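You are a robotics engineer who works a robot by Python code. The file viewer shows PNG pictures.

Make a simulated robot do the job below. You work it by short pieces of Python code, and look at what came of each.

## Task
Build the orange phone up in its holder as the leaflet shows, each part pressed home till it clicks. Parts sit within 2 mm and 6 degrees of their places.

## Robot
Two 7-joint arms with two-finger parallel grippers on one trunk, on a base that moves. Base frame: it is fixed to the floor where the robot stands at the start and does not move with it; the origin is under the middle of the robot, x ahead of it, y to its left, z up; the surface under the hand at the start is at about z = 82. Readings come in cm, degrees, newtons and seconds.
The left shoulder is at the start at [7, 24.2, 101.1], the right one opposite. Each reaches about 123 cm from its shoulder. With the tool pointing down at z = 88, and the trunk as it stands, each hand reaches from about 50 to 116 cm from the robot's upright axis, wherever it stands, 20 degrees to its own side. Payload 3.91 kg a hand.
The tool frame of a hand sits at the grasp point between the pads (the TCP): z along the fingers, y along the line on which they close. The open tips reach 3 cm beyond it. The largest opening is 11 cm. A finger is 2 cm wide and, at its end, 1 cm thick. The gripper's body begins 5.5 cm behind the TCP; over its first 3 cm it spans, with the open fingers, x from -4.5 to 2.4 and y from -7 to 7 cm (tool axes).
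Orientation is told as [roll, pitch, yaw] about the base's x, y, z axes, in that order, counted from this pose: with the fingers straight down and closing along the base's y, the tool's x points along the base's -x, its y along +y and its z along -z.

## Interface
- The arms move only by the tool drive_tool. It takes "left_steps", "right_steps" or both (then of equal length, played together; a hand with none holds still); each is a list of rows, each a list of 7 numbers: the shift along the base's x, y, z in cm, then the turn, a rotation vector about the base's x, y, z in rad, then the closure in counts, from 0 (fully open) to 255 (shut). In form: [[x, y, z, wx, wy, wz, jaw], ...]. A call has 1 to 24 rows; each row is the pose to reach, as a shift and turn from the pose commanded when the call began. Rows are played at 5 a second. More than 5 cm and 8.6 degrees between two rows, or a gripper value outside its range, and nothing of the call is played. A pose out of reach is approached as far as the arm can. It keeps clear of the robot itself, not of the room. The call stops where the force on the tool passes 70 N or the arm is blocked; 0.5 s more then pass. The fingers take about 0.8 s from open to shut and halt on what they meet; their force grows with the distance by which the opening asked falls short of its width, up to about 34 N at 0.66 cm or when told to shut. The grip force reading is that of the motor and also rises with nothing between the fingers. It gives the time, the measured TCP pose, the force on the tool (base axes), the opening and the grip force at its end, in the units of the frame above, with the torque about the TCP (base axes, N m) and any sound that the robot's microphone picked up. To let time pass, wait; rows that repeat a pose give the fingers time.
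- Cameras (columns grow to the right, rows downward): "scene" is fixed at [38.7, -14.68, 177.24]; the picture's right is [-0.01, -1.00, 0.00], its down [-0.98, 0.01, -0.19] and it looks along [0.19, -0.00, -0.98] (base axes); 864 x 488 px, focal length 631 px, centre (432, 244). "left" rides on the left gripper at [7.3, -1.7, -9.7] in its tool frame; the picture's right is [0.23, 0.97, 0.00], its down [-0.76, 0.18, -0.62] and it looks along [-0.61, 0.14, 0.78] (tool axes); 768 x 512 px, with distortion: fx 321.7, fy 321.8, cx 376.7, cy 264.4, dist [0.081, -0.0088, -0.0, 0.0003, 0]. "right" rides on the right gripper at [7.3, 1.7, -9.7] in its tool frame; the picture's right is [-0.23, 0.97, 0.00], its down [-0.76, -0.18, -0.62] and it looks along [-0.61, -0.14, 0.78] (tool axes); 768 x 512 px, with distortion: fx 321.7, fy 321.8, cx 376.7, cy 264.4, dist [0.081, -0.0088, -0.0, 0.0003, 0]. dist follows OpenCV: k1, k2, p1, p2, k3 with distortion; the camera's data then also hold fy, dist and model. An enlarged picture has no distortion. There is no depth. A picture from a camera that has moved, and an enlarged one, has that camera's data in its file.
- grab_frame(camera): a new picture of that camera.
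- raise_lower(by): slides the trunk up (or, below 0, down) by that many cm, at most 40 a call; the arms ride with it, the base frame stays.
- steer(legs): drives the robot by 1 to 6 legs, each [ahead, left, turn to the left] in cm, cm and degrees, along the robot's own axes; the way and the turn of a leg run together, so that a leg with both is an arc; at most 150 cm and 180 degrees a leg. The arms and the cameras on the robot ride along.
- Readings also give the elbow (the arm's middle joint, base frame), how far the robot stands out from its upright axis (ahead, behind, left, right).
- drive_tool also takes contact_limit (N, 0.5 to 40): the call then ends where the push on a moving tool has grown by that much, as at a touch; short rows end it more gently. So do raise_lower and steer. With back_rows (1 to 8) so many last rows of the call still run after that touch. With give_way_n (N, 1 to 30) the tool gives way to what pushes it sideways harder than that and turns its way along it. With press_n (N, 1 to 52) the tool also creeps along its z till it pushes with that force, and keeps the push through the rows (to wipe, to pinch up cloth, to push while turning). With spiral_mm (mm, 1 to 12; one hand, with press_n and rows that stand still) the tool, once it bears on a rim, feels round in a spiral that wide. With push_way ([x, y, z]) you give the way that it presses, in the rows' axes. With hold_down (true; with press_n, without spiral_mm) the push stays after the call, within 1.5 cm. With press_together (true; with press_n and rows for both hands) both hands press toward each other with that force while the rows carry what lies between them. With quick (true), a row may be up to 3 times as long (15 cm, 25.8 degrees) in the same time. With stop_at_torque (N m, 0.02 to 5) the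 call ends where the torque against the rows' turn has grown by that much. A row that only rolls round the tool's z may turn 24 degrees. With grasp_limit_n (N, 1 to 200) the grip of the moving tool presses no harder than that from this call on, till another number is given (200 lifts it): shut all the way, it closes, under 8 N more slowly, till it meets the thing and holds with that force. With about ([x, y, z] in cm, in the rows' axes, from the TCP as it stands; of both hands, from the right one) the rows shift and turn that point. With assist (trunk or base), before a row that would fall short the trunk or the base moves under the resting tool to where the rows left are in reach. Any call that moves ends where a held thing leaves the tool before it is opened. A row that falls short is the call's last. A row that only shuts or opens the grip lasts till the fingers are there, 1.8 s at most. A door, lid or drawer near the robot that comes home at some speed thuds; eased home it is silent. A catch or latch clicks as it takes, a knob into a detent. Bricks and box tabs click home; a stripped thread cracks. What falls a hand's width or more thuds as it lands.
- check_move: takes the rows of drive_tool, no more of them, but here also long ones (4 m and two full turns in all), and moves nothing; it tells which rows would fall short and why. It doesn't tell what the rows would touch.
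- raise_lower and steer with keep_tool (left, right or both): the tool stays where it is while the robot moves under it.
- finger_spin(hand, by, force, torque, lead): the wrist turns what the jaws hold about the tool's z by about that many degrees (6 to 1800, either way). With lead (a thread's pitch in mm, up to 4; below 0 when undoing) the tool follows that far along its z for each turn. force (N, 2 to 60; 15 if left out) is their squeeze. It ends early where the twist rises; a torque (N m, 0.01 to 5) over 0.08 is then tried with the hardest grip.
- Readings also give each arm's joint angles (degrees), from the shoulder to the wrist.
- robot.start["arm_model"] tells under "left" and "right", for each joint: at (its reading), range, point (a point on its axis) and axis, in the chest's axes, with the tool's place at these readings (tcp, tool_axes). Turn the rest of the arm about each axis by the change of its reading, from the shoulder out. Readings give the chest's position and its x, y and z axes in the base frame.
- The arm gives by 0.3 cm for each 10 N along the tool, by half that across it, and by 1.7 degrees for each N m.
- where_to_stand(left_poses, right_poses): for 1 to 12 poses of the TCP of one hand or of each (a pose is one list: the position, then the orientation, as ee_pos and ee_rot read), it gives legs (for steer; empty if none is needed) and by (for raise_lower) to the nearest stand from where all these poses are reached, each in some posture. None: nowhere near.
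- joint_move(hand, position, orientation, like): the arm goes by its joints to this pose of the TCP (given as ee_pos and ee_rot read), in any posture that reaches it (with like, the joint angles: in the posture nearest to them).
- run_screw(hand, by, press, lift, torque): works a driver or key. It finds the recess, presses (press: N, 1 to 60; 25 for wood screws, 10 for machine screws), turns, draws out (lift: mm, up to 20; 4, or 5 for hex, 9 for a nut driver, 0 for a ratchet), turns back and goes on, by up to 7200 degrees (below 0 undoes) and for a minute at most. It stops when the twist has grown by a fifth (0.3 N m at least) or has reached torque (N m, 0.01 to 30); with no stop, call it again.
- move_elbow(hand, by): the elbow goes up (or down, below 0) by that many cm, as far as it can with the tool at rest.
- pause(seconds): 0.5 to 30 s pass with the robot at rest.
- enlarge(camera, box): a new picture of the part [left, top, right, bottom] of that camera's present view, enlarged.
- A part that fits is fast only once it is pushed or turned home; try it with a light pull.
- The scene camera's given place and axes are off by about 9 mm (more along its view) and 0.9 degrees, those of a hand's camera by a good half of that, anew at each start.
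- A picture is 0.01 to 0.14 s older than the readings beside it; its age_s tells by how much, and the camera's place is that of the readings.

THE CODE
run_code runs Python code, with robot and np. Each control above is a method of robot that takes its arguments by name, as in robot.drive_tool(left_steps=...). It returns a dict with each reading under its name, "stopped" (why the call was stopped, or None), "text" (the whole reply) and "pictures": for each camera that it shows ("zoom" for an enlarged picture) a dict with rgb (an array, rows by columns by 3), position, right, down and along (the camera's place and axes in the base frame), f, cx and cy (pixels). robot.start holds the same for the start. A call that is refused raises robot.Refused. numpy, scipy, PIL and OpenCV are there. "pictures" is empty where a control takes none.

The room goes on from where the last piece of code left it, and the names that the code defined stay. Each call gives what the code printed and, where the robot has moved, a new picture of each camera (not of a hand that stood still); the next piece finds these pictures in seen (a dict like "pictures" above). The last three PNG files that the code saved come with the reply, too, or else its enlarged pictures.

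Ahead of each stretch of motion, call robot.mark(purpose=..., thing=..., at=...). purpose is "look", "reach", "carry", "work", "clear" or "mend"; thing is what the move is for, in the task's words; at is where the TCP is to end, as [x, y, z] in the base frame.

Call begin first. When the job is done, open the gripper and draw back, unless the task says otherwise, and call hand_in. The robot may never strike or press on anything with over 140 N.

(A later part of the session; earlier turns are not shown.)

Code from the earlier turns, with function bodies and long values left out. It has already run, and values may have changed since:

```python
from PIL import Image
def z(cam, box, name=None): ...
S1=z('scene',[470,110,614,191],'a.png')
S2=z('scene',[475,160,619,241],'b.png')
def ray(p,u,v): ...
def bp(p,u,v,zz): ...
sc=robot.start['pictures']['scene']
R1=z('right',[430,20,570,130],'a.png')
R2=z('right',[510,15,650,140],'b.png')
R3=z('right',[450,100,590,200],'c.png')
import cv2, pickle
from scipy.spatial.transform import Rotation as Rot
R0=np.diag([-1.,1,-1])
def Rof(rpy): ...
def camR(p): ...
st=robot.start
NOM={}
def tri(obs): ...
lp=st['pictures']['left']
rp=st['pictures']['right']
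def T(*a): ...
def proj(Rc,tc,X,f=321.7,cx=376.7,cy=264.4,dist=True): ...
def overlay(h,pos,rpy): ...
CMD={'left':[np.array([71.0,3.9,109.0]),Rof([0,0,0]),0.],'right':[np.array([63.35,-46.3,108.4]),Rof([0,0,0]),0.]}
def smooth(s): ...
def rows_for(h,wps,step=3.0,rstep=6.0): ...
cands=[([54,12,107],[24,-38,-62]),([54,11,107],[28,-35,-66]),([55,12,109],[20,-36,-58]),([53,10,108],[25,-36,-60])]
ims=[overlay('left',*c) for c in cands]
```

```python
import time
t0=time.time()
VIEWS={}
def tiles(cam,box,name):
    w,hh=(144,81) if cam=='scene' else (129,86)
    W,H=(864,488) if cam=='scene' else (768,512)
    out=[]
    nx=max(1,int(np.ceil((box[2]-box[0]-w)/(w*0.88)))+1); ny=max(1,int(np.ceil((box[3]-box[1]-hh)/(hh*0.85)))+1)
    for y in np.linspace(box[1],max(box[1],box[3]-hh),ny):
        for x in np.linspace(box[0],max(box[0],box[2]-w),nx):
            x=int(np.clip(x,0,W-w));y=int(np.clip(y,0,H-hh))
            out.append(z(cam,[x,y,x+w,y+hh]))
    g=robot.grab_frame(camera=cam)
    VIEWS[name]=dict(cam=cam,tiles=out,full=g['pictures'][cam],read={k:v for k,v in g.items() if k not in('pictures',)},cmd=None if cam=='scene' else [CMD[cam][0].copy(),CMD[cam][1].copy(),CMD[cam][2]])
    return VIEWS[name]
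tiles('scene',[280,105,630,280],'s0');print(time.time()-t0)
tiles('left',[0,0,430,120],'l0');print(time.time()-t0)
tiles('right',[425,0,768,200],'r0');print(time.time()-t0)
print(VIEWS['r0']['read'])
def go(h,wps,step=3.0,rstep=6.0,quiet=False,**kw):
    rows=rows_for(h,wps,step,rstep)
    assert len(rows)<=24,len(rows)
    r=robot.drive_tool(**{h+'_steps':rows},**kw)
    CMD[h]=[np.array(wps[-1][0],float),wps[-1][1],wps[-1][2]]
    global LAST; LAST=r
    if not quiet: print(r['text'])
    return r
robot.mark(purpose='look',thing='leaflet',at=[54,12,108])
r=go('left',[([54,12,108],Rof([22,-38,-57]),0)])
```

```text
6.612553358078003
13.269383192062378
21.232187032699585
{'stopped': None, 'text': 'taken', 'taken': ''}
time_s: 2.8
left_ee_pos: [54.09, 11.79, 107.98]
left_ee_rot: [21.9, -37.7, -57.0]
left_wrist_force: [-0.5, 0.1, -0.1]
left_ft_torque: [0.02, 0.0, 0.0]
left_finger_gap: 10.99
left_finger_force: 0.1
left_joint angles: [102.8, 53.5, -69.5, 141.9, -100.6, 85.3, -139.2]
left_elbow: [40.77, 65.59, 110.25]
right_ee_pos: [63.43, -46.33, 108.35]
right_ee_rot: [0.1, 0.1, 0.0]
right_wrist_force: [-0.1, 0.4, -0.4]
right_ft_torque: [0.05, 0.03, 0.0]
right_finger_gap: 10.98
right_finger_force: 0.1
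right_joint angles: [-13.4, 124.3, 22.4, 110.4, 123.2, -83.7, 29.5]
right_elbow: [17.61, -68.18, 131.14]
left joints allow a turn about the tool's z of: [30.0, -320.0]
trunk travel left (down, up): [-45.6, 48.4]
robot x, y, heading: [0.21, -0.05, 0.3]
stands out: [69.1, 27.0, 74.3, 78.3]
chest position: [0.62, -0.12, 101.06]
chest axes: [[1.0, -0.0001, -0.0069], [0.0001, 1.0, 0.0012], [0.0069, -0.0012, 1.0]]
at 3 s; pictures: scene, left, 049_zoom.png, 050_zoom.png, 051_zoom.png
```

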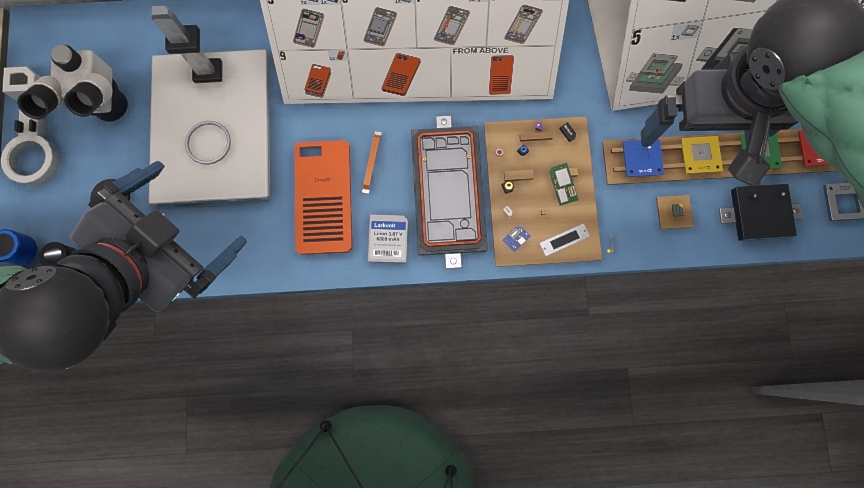

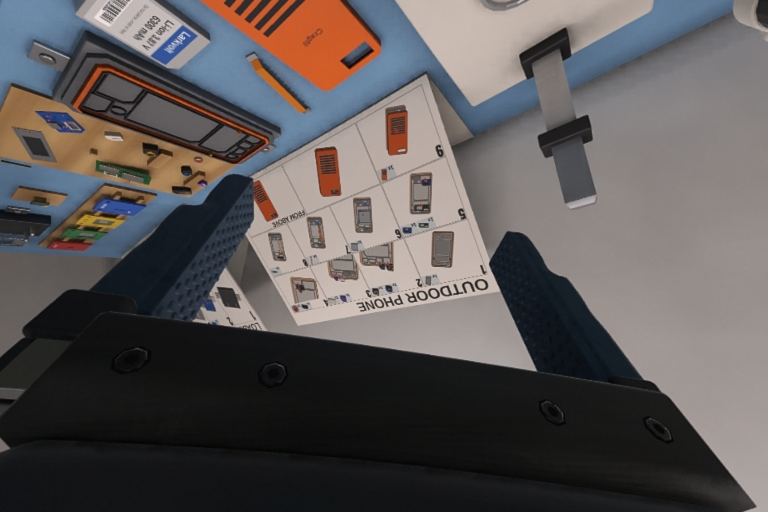

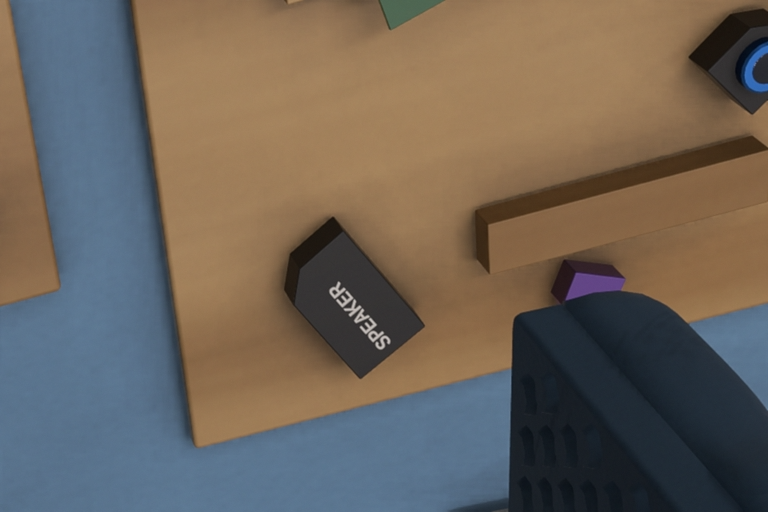

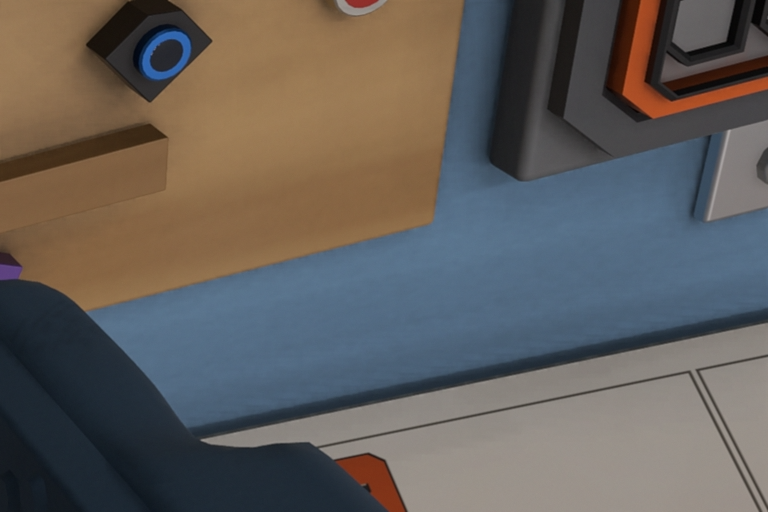

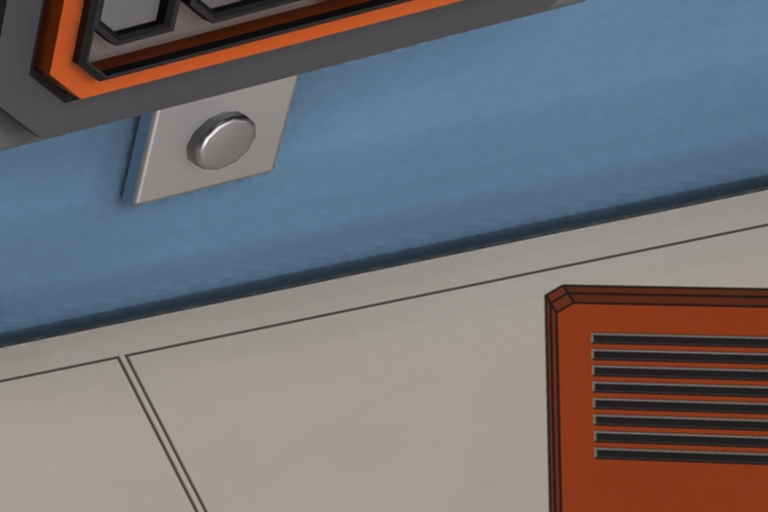

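```python
def show(p,name,rot=True,scale=1.6,gain=1.3):
    im=p['rgb'] if isinstance(p,dict) else p
    if rot: im=im[::-1,::-1]
    im=np.clip(im.astype(float)*gain,0,255).astype(np.uint8)
    Image.fromarray(cv2.resize(im,None,fx=scale,fy=scale,interpolation=cv2.INTER_CUBIC)).save(name)
show(z('left',[360,215,495,305]),'a.png')
show(z('left',[310,235,420,308]),'b.png')
show(z('left',[265,250,365,317]),'c.png')
```

```text
at 3 s; pictures: a.png, b.png, c.png
```

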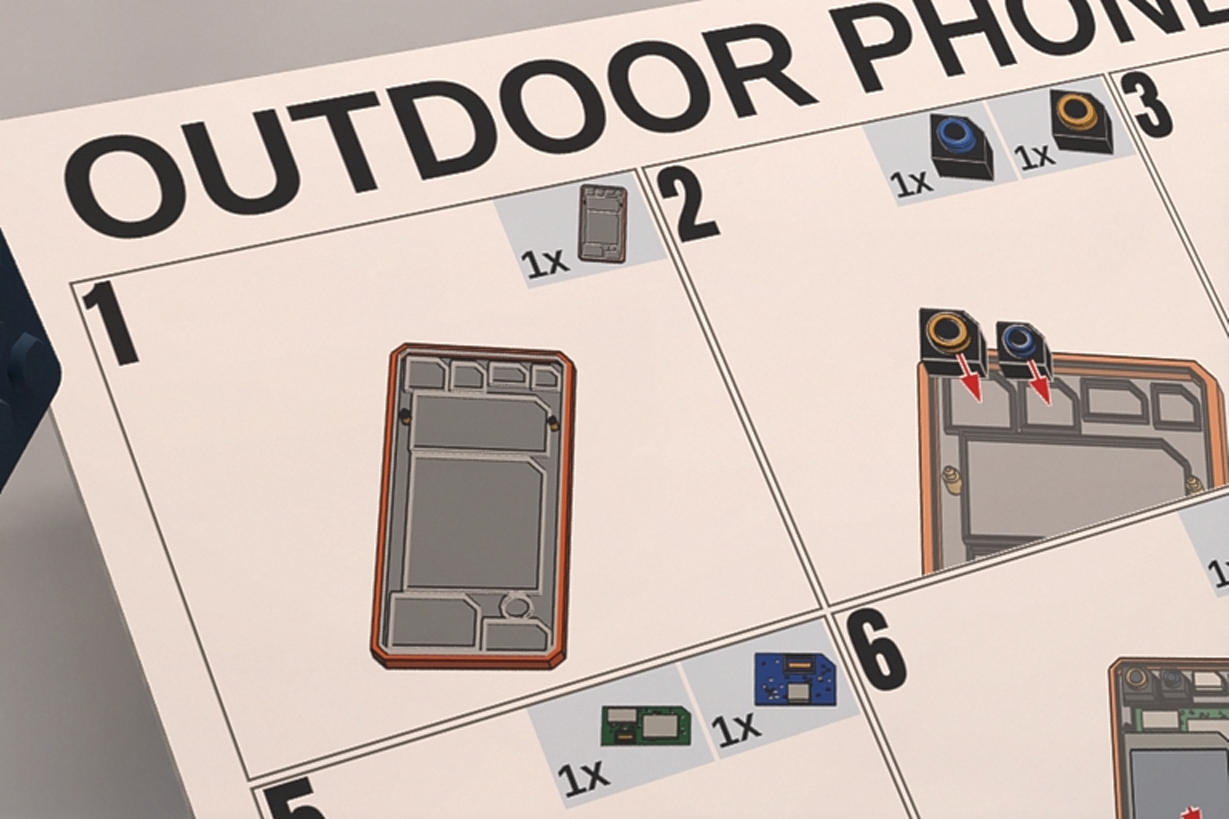

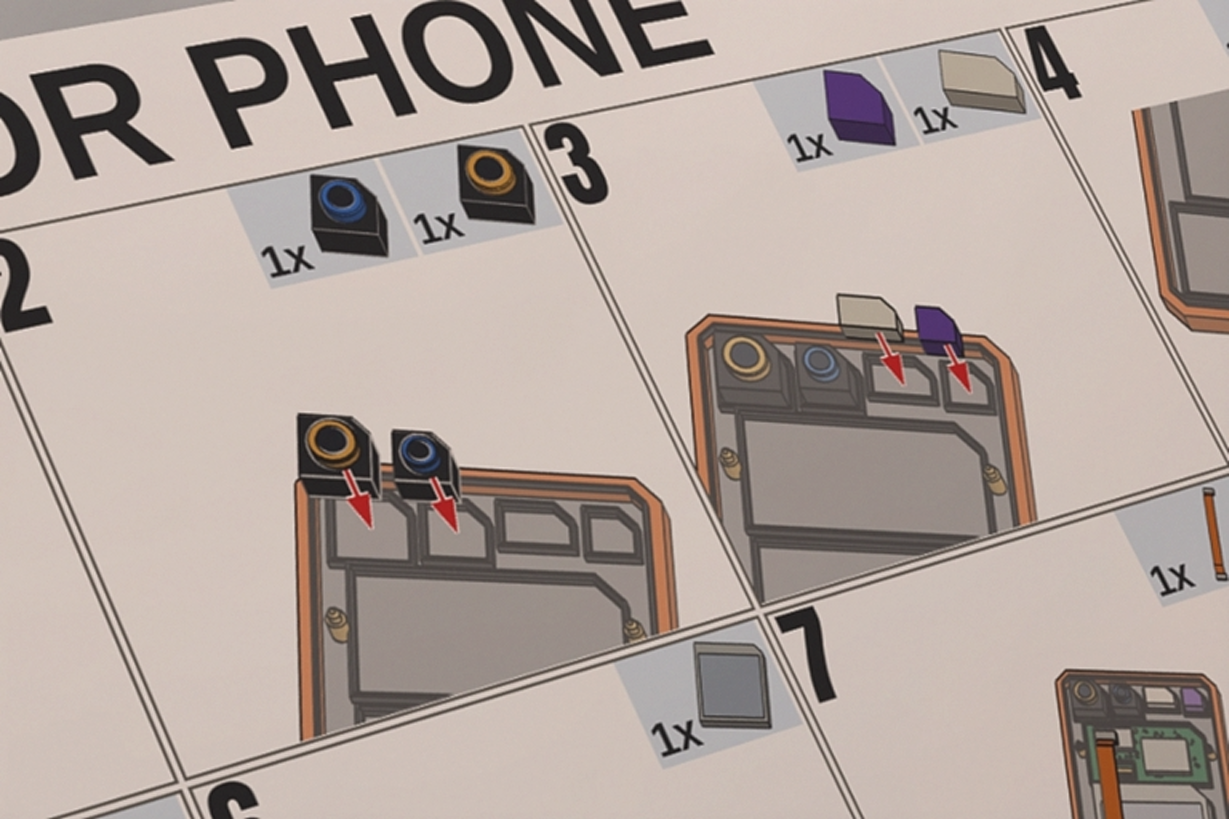

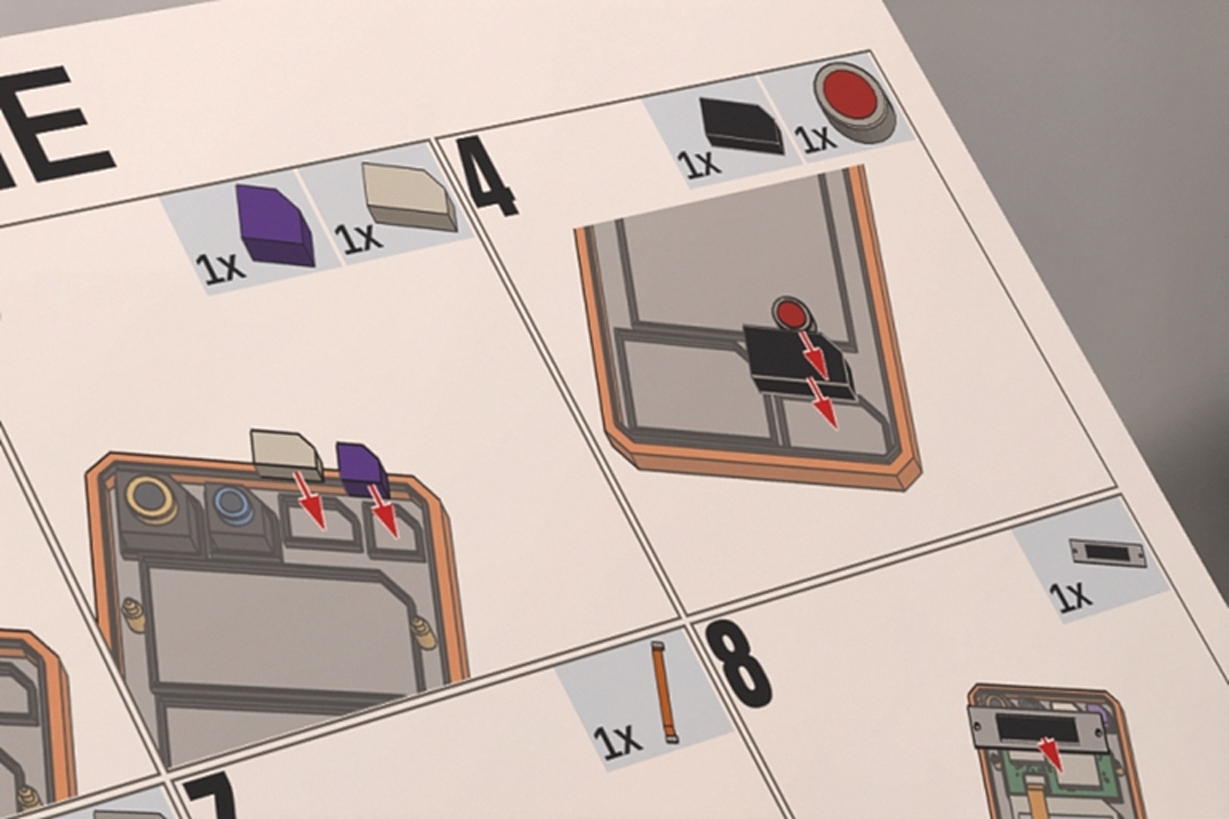

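```python
tiles('left',[0,0,400,215],'l1')
La=z('left',[0,85,129,171]);Lb=z('left',[90,125,219,211]);Lc=z('left',[215,40,344,126])
show(La,'a.png');show(Lb,'b.png');show(Lc,'c.png')
```

```text
at 3 s; pictures: a.png, b.png, c.png
```

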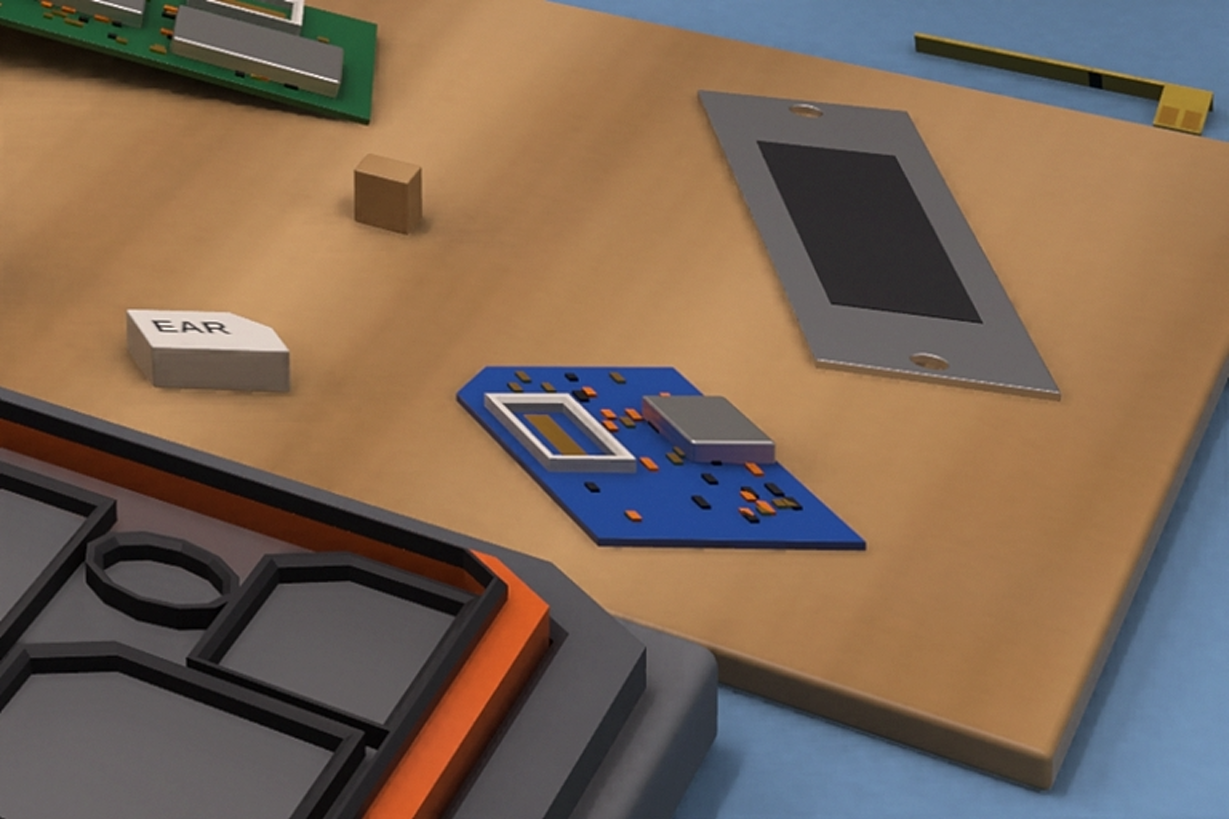

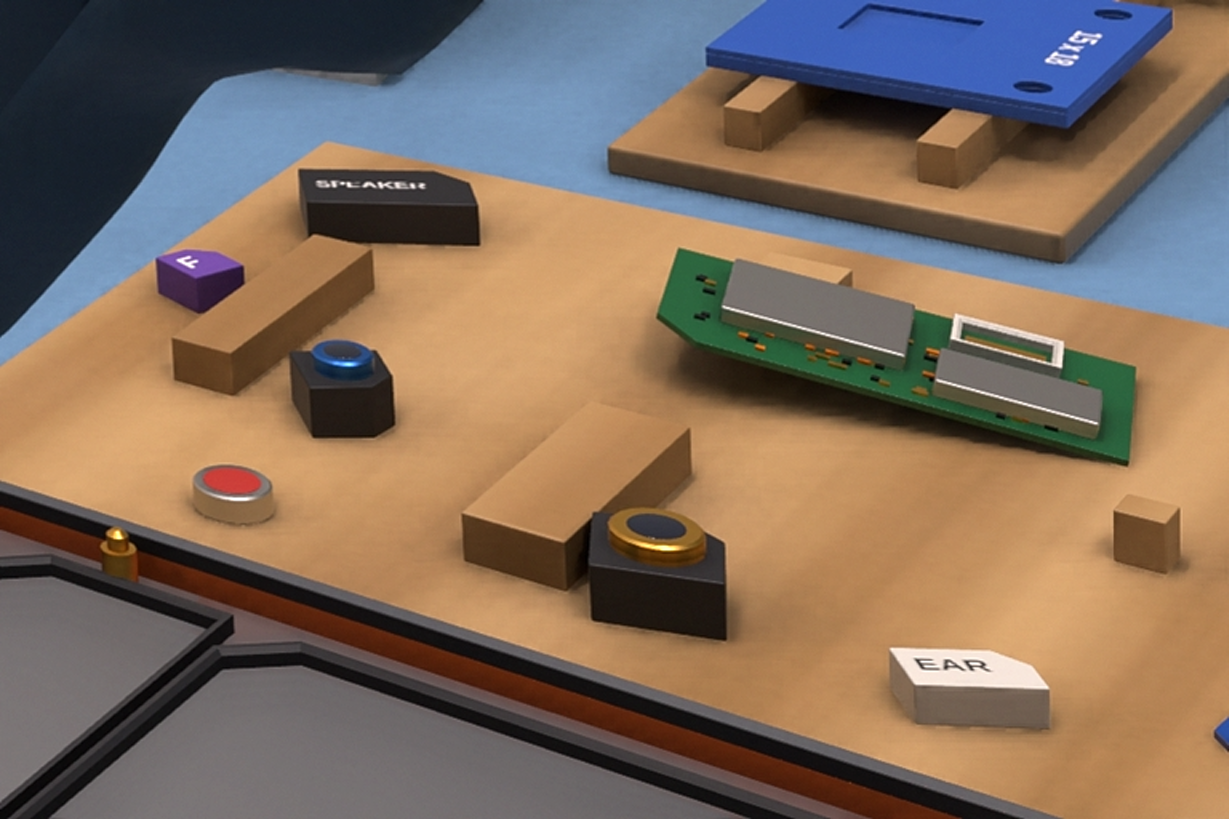

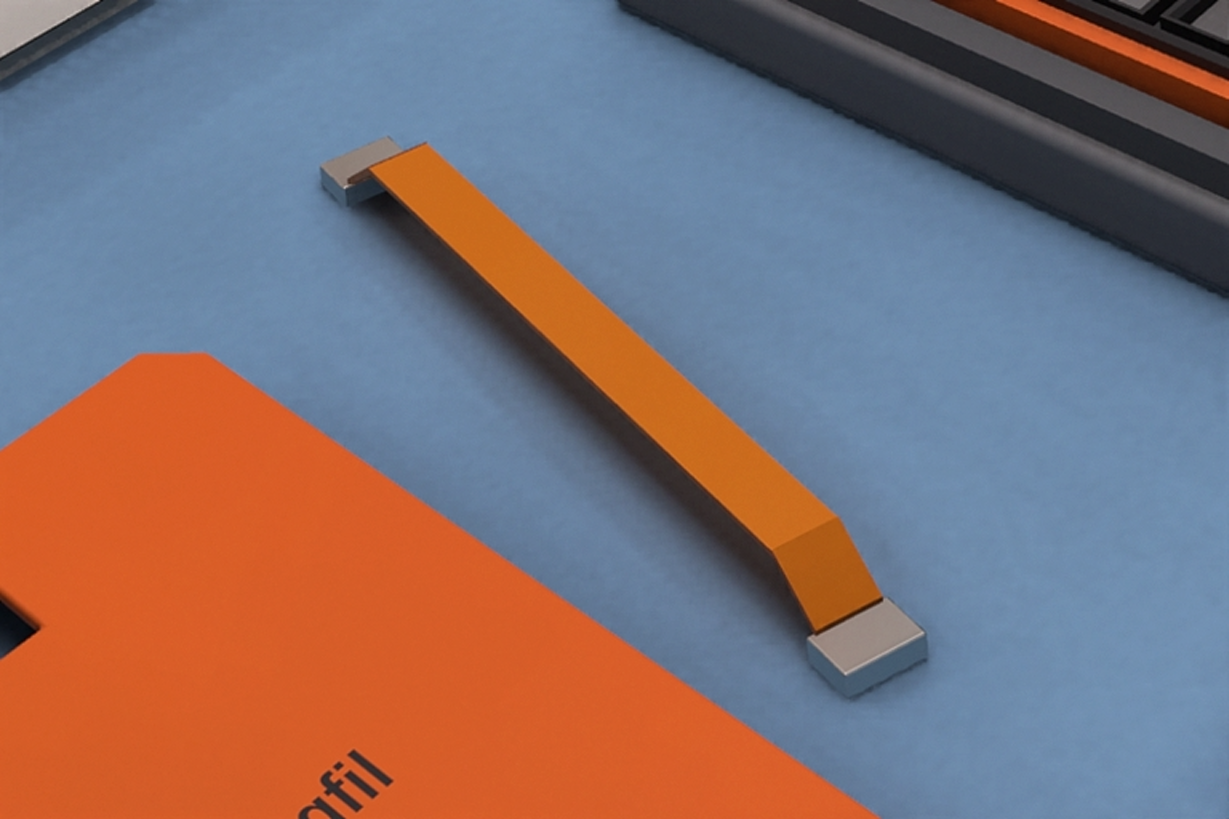

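```python
from scipy import ndimage as ndi
for n,v in VIEWS.items():
    v['R']=camR(v['full']); v['t']=v['full']['position'].copy(); v['R_read']=v['R'].copy(); v['t_read']=v['t'].copy()
    print(n,v['t'],[ (t['f'],t['cx'],t['cy']) for t in v['tiles']][:4])
def sample(v,xn,yn):
    """colour at normalised camera coords from the best tile"""
    shp=xn.shape; xn=xn.ravel();yn=yn.ravel()
    best=np.full(xn.shape,-1e9);idx=np.full(xn.shape,-1)
    for i,t in enumerate(v['tiles']):
        H,W=t['rgb'].shape[:2];u=xn*t['f']+t['cx']-0.5;w=yn*t['f']+t['cy']-0.5
        m=np.minimum(np.minimum(u,W-1-u),np.minimum(w,H-1-w)); k=(m>best)&(m>=0); best[k]=m[k]; idx[k]=i
    out=np.zeros(xn.shape+(3,),np.float32)
    for i,t in enumerate(v['tiles']):
        k=idx==i
        if k.any():
            u=xn[k]*t['f']+t['cx']-0.5;w=yn[k]*t['f']+t['cy']-0.5
            for c in range(3): out[k,c]=ndi.map_coordinates(t['rgb'][:,:,c],[w,u],order=1,output=np.float32)
    k=idx<0
    if k.any() and v.get('full') is not None:
        p=v['full'];x=xn[k];y=yn[k]
        if 'dist' in p:
            r2=np.minimum(x*x+y*y,4);q=1+0.081*r2-0.0088*r2*r2;x=x*q;y=y*q
        for c in range(3): out[k,c]=ndi.map_coordinates(p['rgb'][:,:,c],[y*p['f']+p['cy']-0.5,x*p['f']+p['cx']-0.5],order=1,output=np.float32)
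    return out.reshape(shp+(3,)),(idx>=0).reshape(shp)
def norm_xy(v,X):
    Y=(X-v['t'])@v['R']; return Y[...,0]/Y[...,2],Y[...,1]/Y[...,2]
class VV:
    """virtual upright view of stored view v, centred on world point c, span cm wide"""
    def __init__(s,v,c,span,W=1000,H=750,up=None,gain=1.3,gamma=0.8):
        if isinstance(v,str): v=VIEWS[v]
        s.v=v;c=np.array(c,float);d=c-v['t'];D=np.linalg.norm(d);d/=D
        if up is None: up=[1,0,0] if v['cam']=='scene' else [0,0,1]
        r=np.cross(d,up);r/=np.linalg.norm(r);s.R=np.stack([r,np.cross(d,r),d],1);s.t=v['t'].copy();s.f=W*D/span;s.W=W;s.H=H
        s.M=v['R'].T@s.R
        u,w=np.meshgrid(np.arange(W),np.arange(H));Y=np.stack([(u-W/2)/s.f,(w-H/2)/s.f,np.ones(u.shape)],-1)@s.M.T
        im,_=sample(v,Y[...,0]/Y[...,2],Y[...,1]/Y[...,2])
        s.im=np.ascontiguousarray(np.clip((im/255*gain)**gamma*255,0,255).astype(np.uint8))
    def px(s,X):
        Y=(np.array(X,float)-s.t)@s.R;return np.stack([Y[...,0]/Y[...,2]*s.f+s.W/2,Y[...,1]/Y[...,2]*s.f+s.H/2],-1)
    def n(s,u,w):
        Y=s.M@np.array([(u-s.W/2)/s.f,(w-s.H/2)/s.f,1]);return Y[:2]/Y[2]
    def ray(s,u,w):
        d=s.v['R']@np.array([*s.n(u,w),1]);return s.v['t'],d/np.linalg.norm(d)
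    def bp(s,u,w,zz):
        o,d=s.ray(u,w);return o+d*(zz-o[2])/d[2]
    def line(s,a,b,col=(0,255,0)):
        p=(s.px([a,b])*16).round().astype(int);cv2.line(s.im,tuple(map(int,p[0])),tuple(map(int,p[1])),col,1,cv2.LINE_AA,4)
    def poly(s,P,col=(0,255,0)):
        for i in range(len(P)): s.line(P[i],P[(i+1)%len(P)],col)
        return s
    def dot(s,X,col=(255,0,0),r=2):
        for p in np.atleast_2d(s.px(X)): cv2.circle(s.im,tuple(map(int,(p*16).round())),r*16,col,-1,cv2.LINE_AA,4)
        return s
    def save(s,n): Image.fromarray(s.im).save(n);return s
V1=VV('l1',[72,-17,83],13,1200,800).save('a.png')
V2=VV('l1',[59,-15,83],17,1200,900).save('b.png')
V3=VV('l0',[73,-17,83],13,1200,800).save('c.png')
```

```text
s0 [ 38.7  -14.68 177.24] [(3788.3, 912.0, 835.0), (3788.3, 294.0, 835.0), (3788.3, -324.0, 835.0), (3788.3, 912.0, 553.0)]
l0 [ 63.86   2.27 118.8 ] [(1996.2, 2164.9, 1522.1), (1996.2, 1622.3, 1549.7), (1993.7, 1050.6, 1568.0), (1964.7, 450.5, 1550.5)]
r0 [ 56.01 -44.59 118.09] [(1993.7, -285.3, 1567.2), (1994.3, -893.6, 1545.7), (2000.1, -1474.2, 1519.1), (1973.4, -286.3, 1232.7)]
l1 [ 43.83  18.1  110.12] [(1996.2, 2164.9, 1522.1), (1994.3, 1676.5, 1545.7), (2001.4, 1169.7, 1569.8), (1969.7, 628.5, 1554.4)]
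at 3 s; pictures: a.png, b.png, c.png
```

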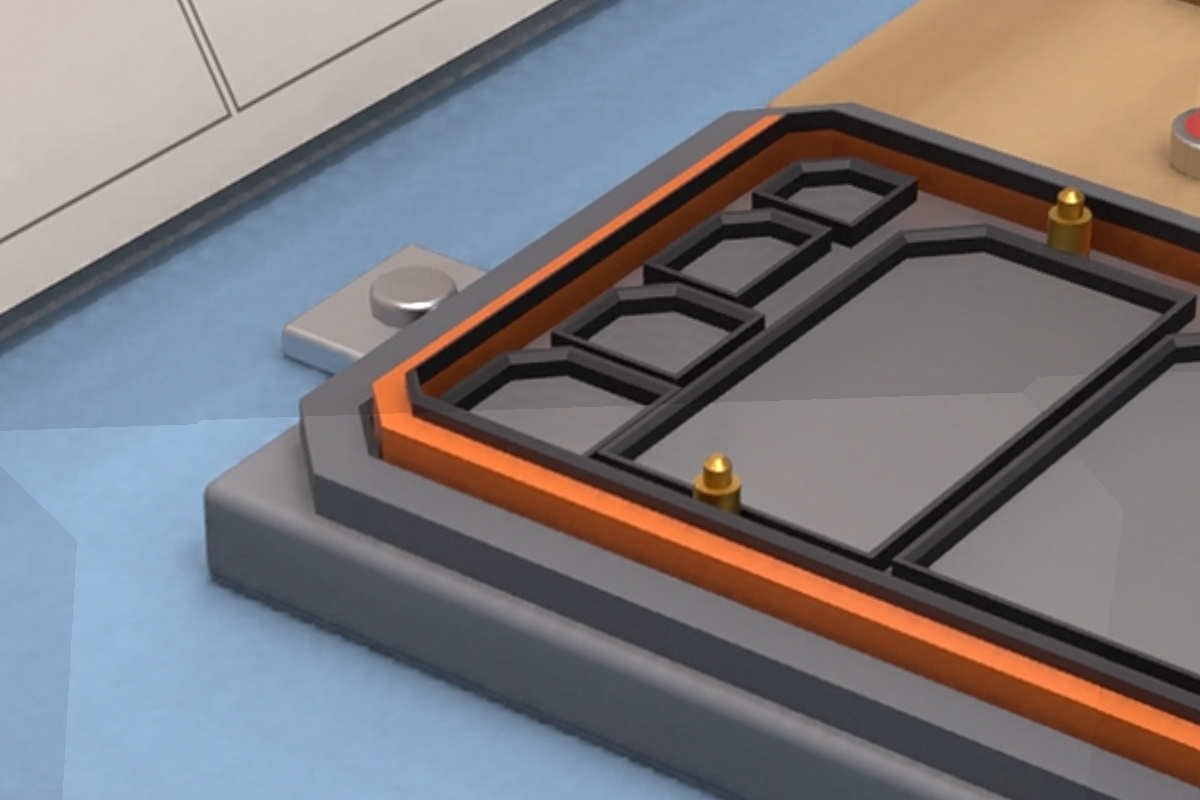

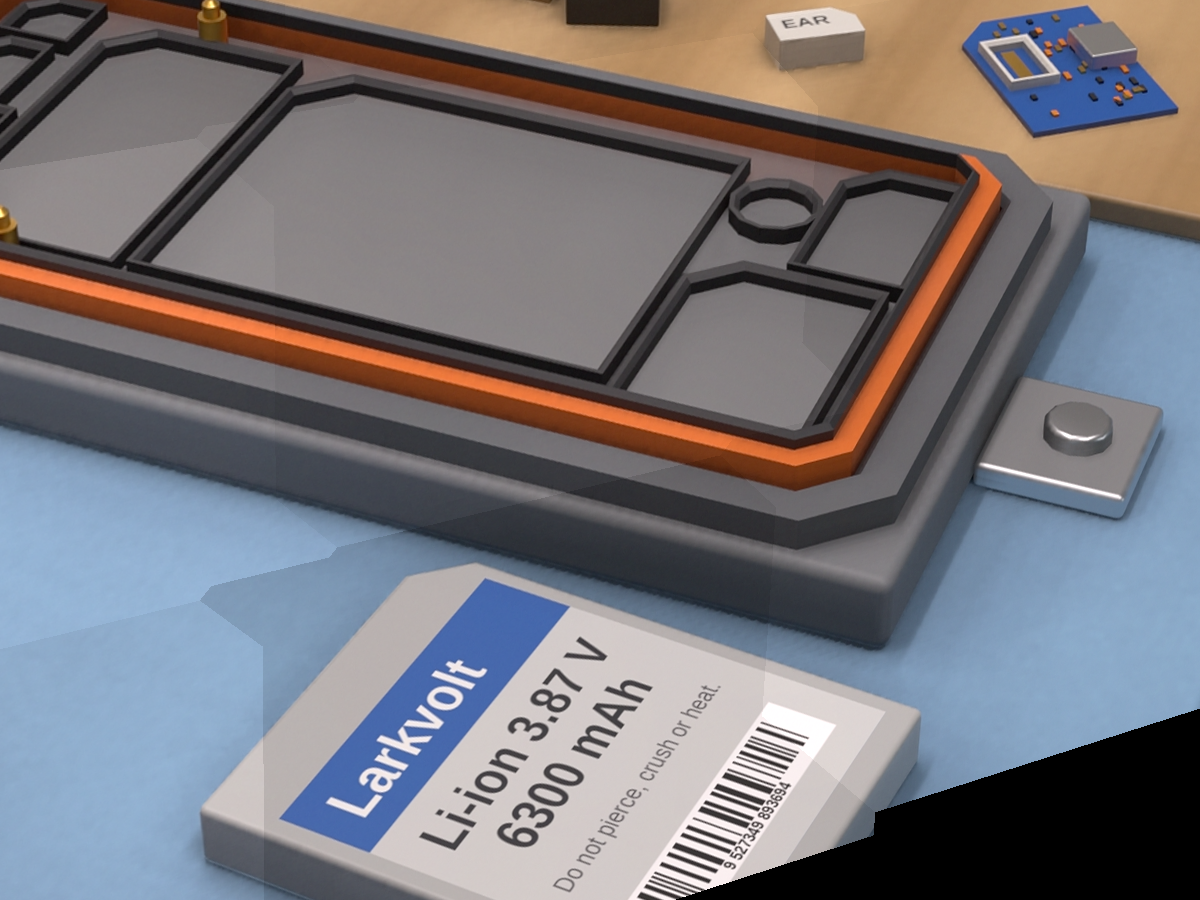

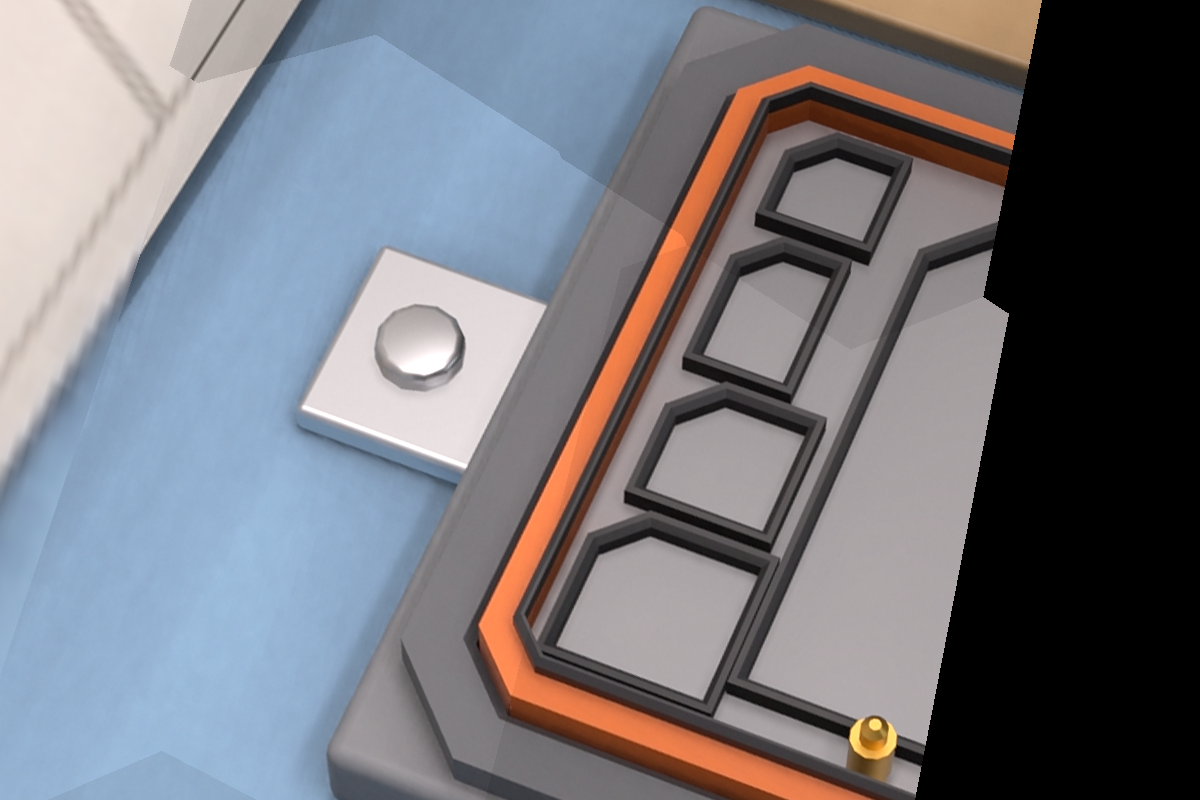

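```python
V4=VV('l1',[67,0,82],22,1200,900).save('a.png')
V5=VV('s0',[65,-2,82],24,1200,1150).save('b.png')
V6=VV('l0',[71,0,82],17,1200,800,up=[1,0,0]).save('c.png')
```

```text
at 3 s; pictures: a.png, b.png, c.png
```

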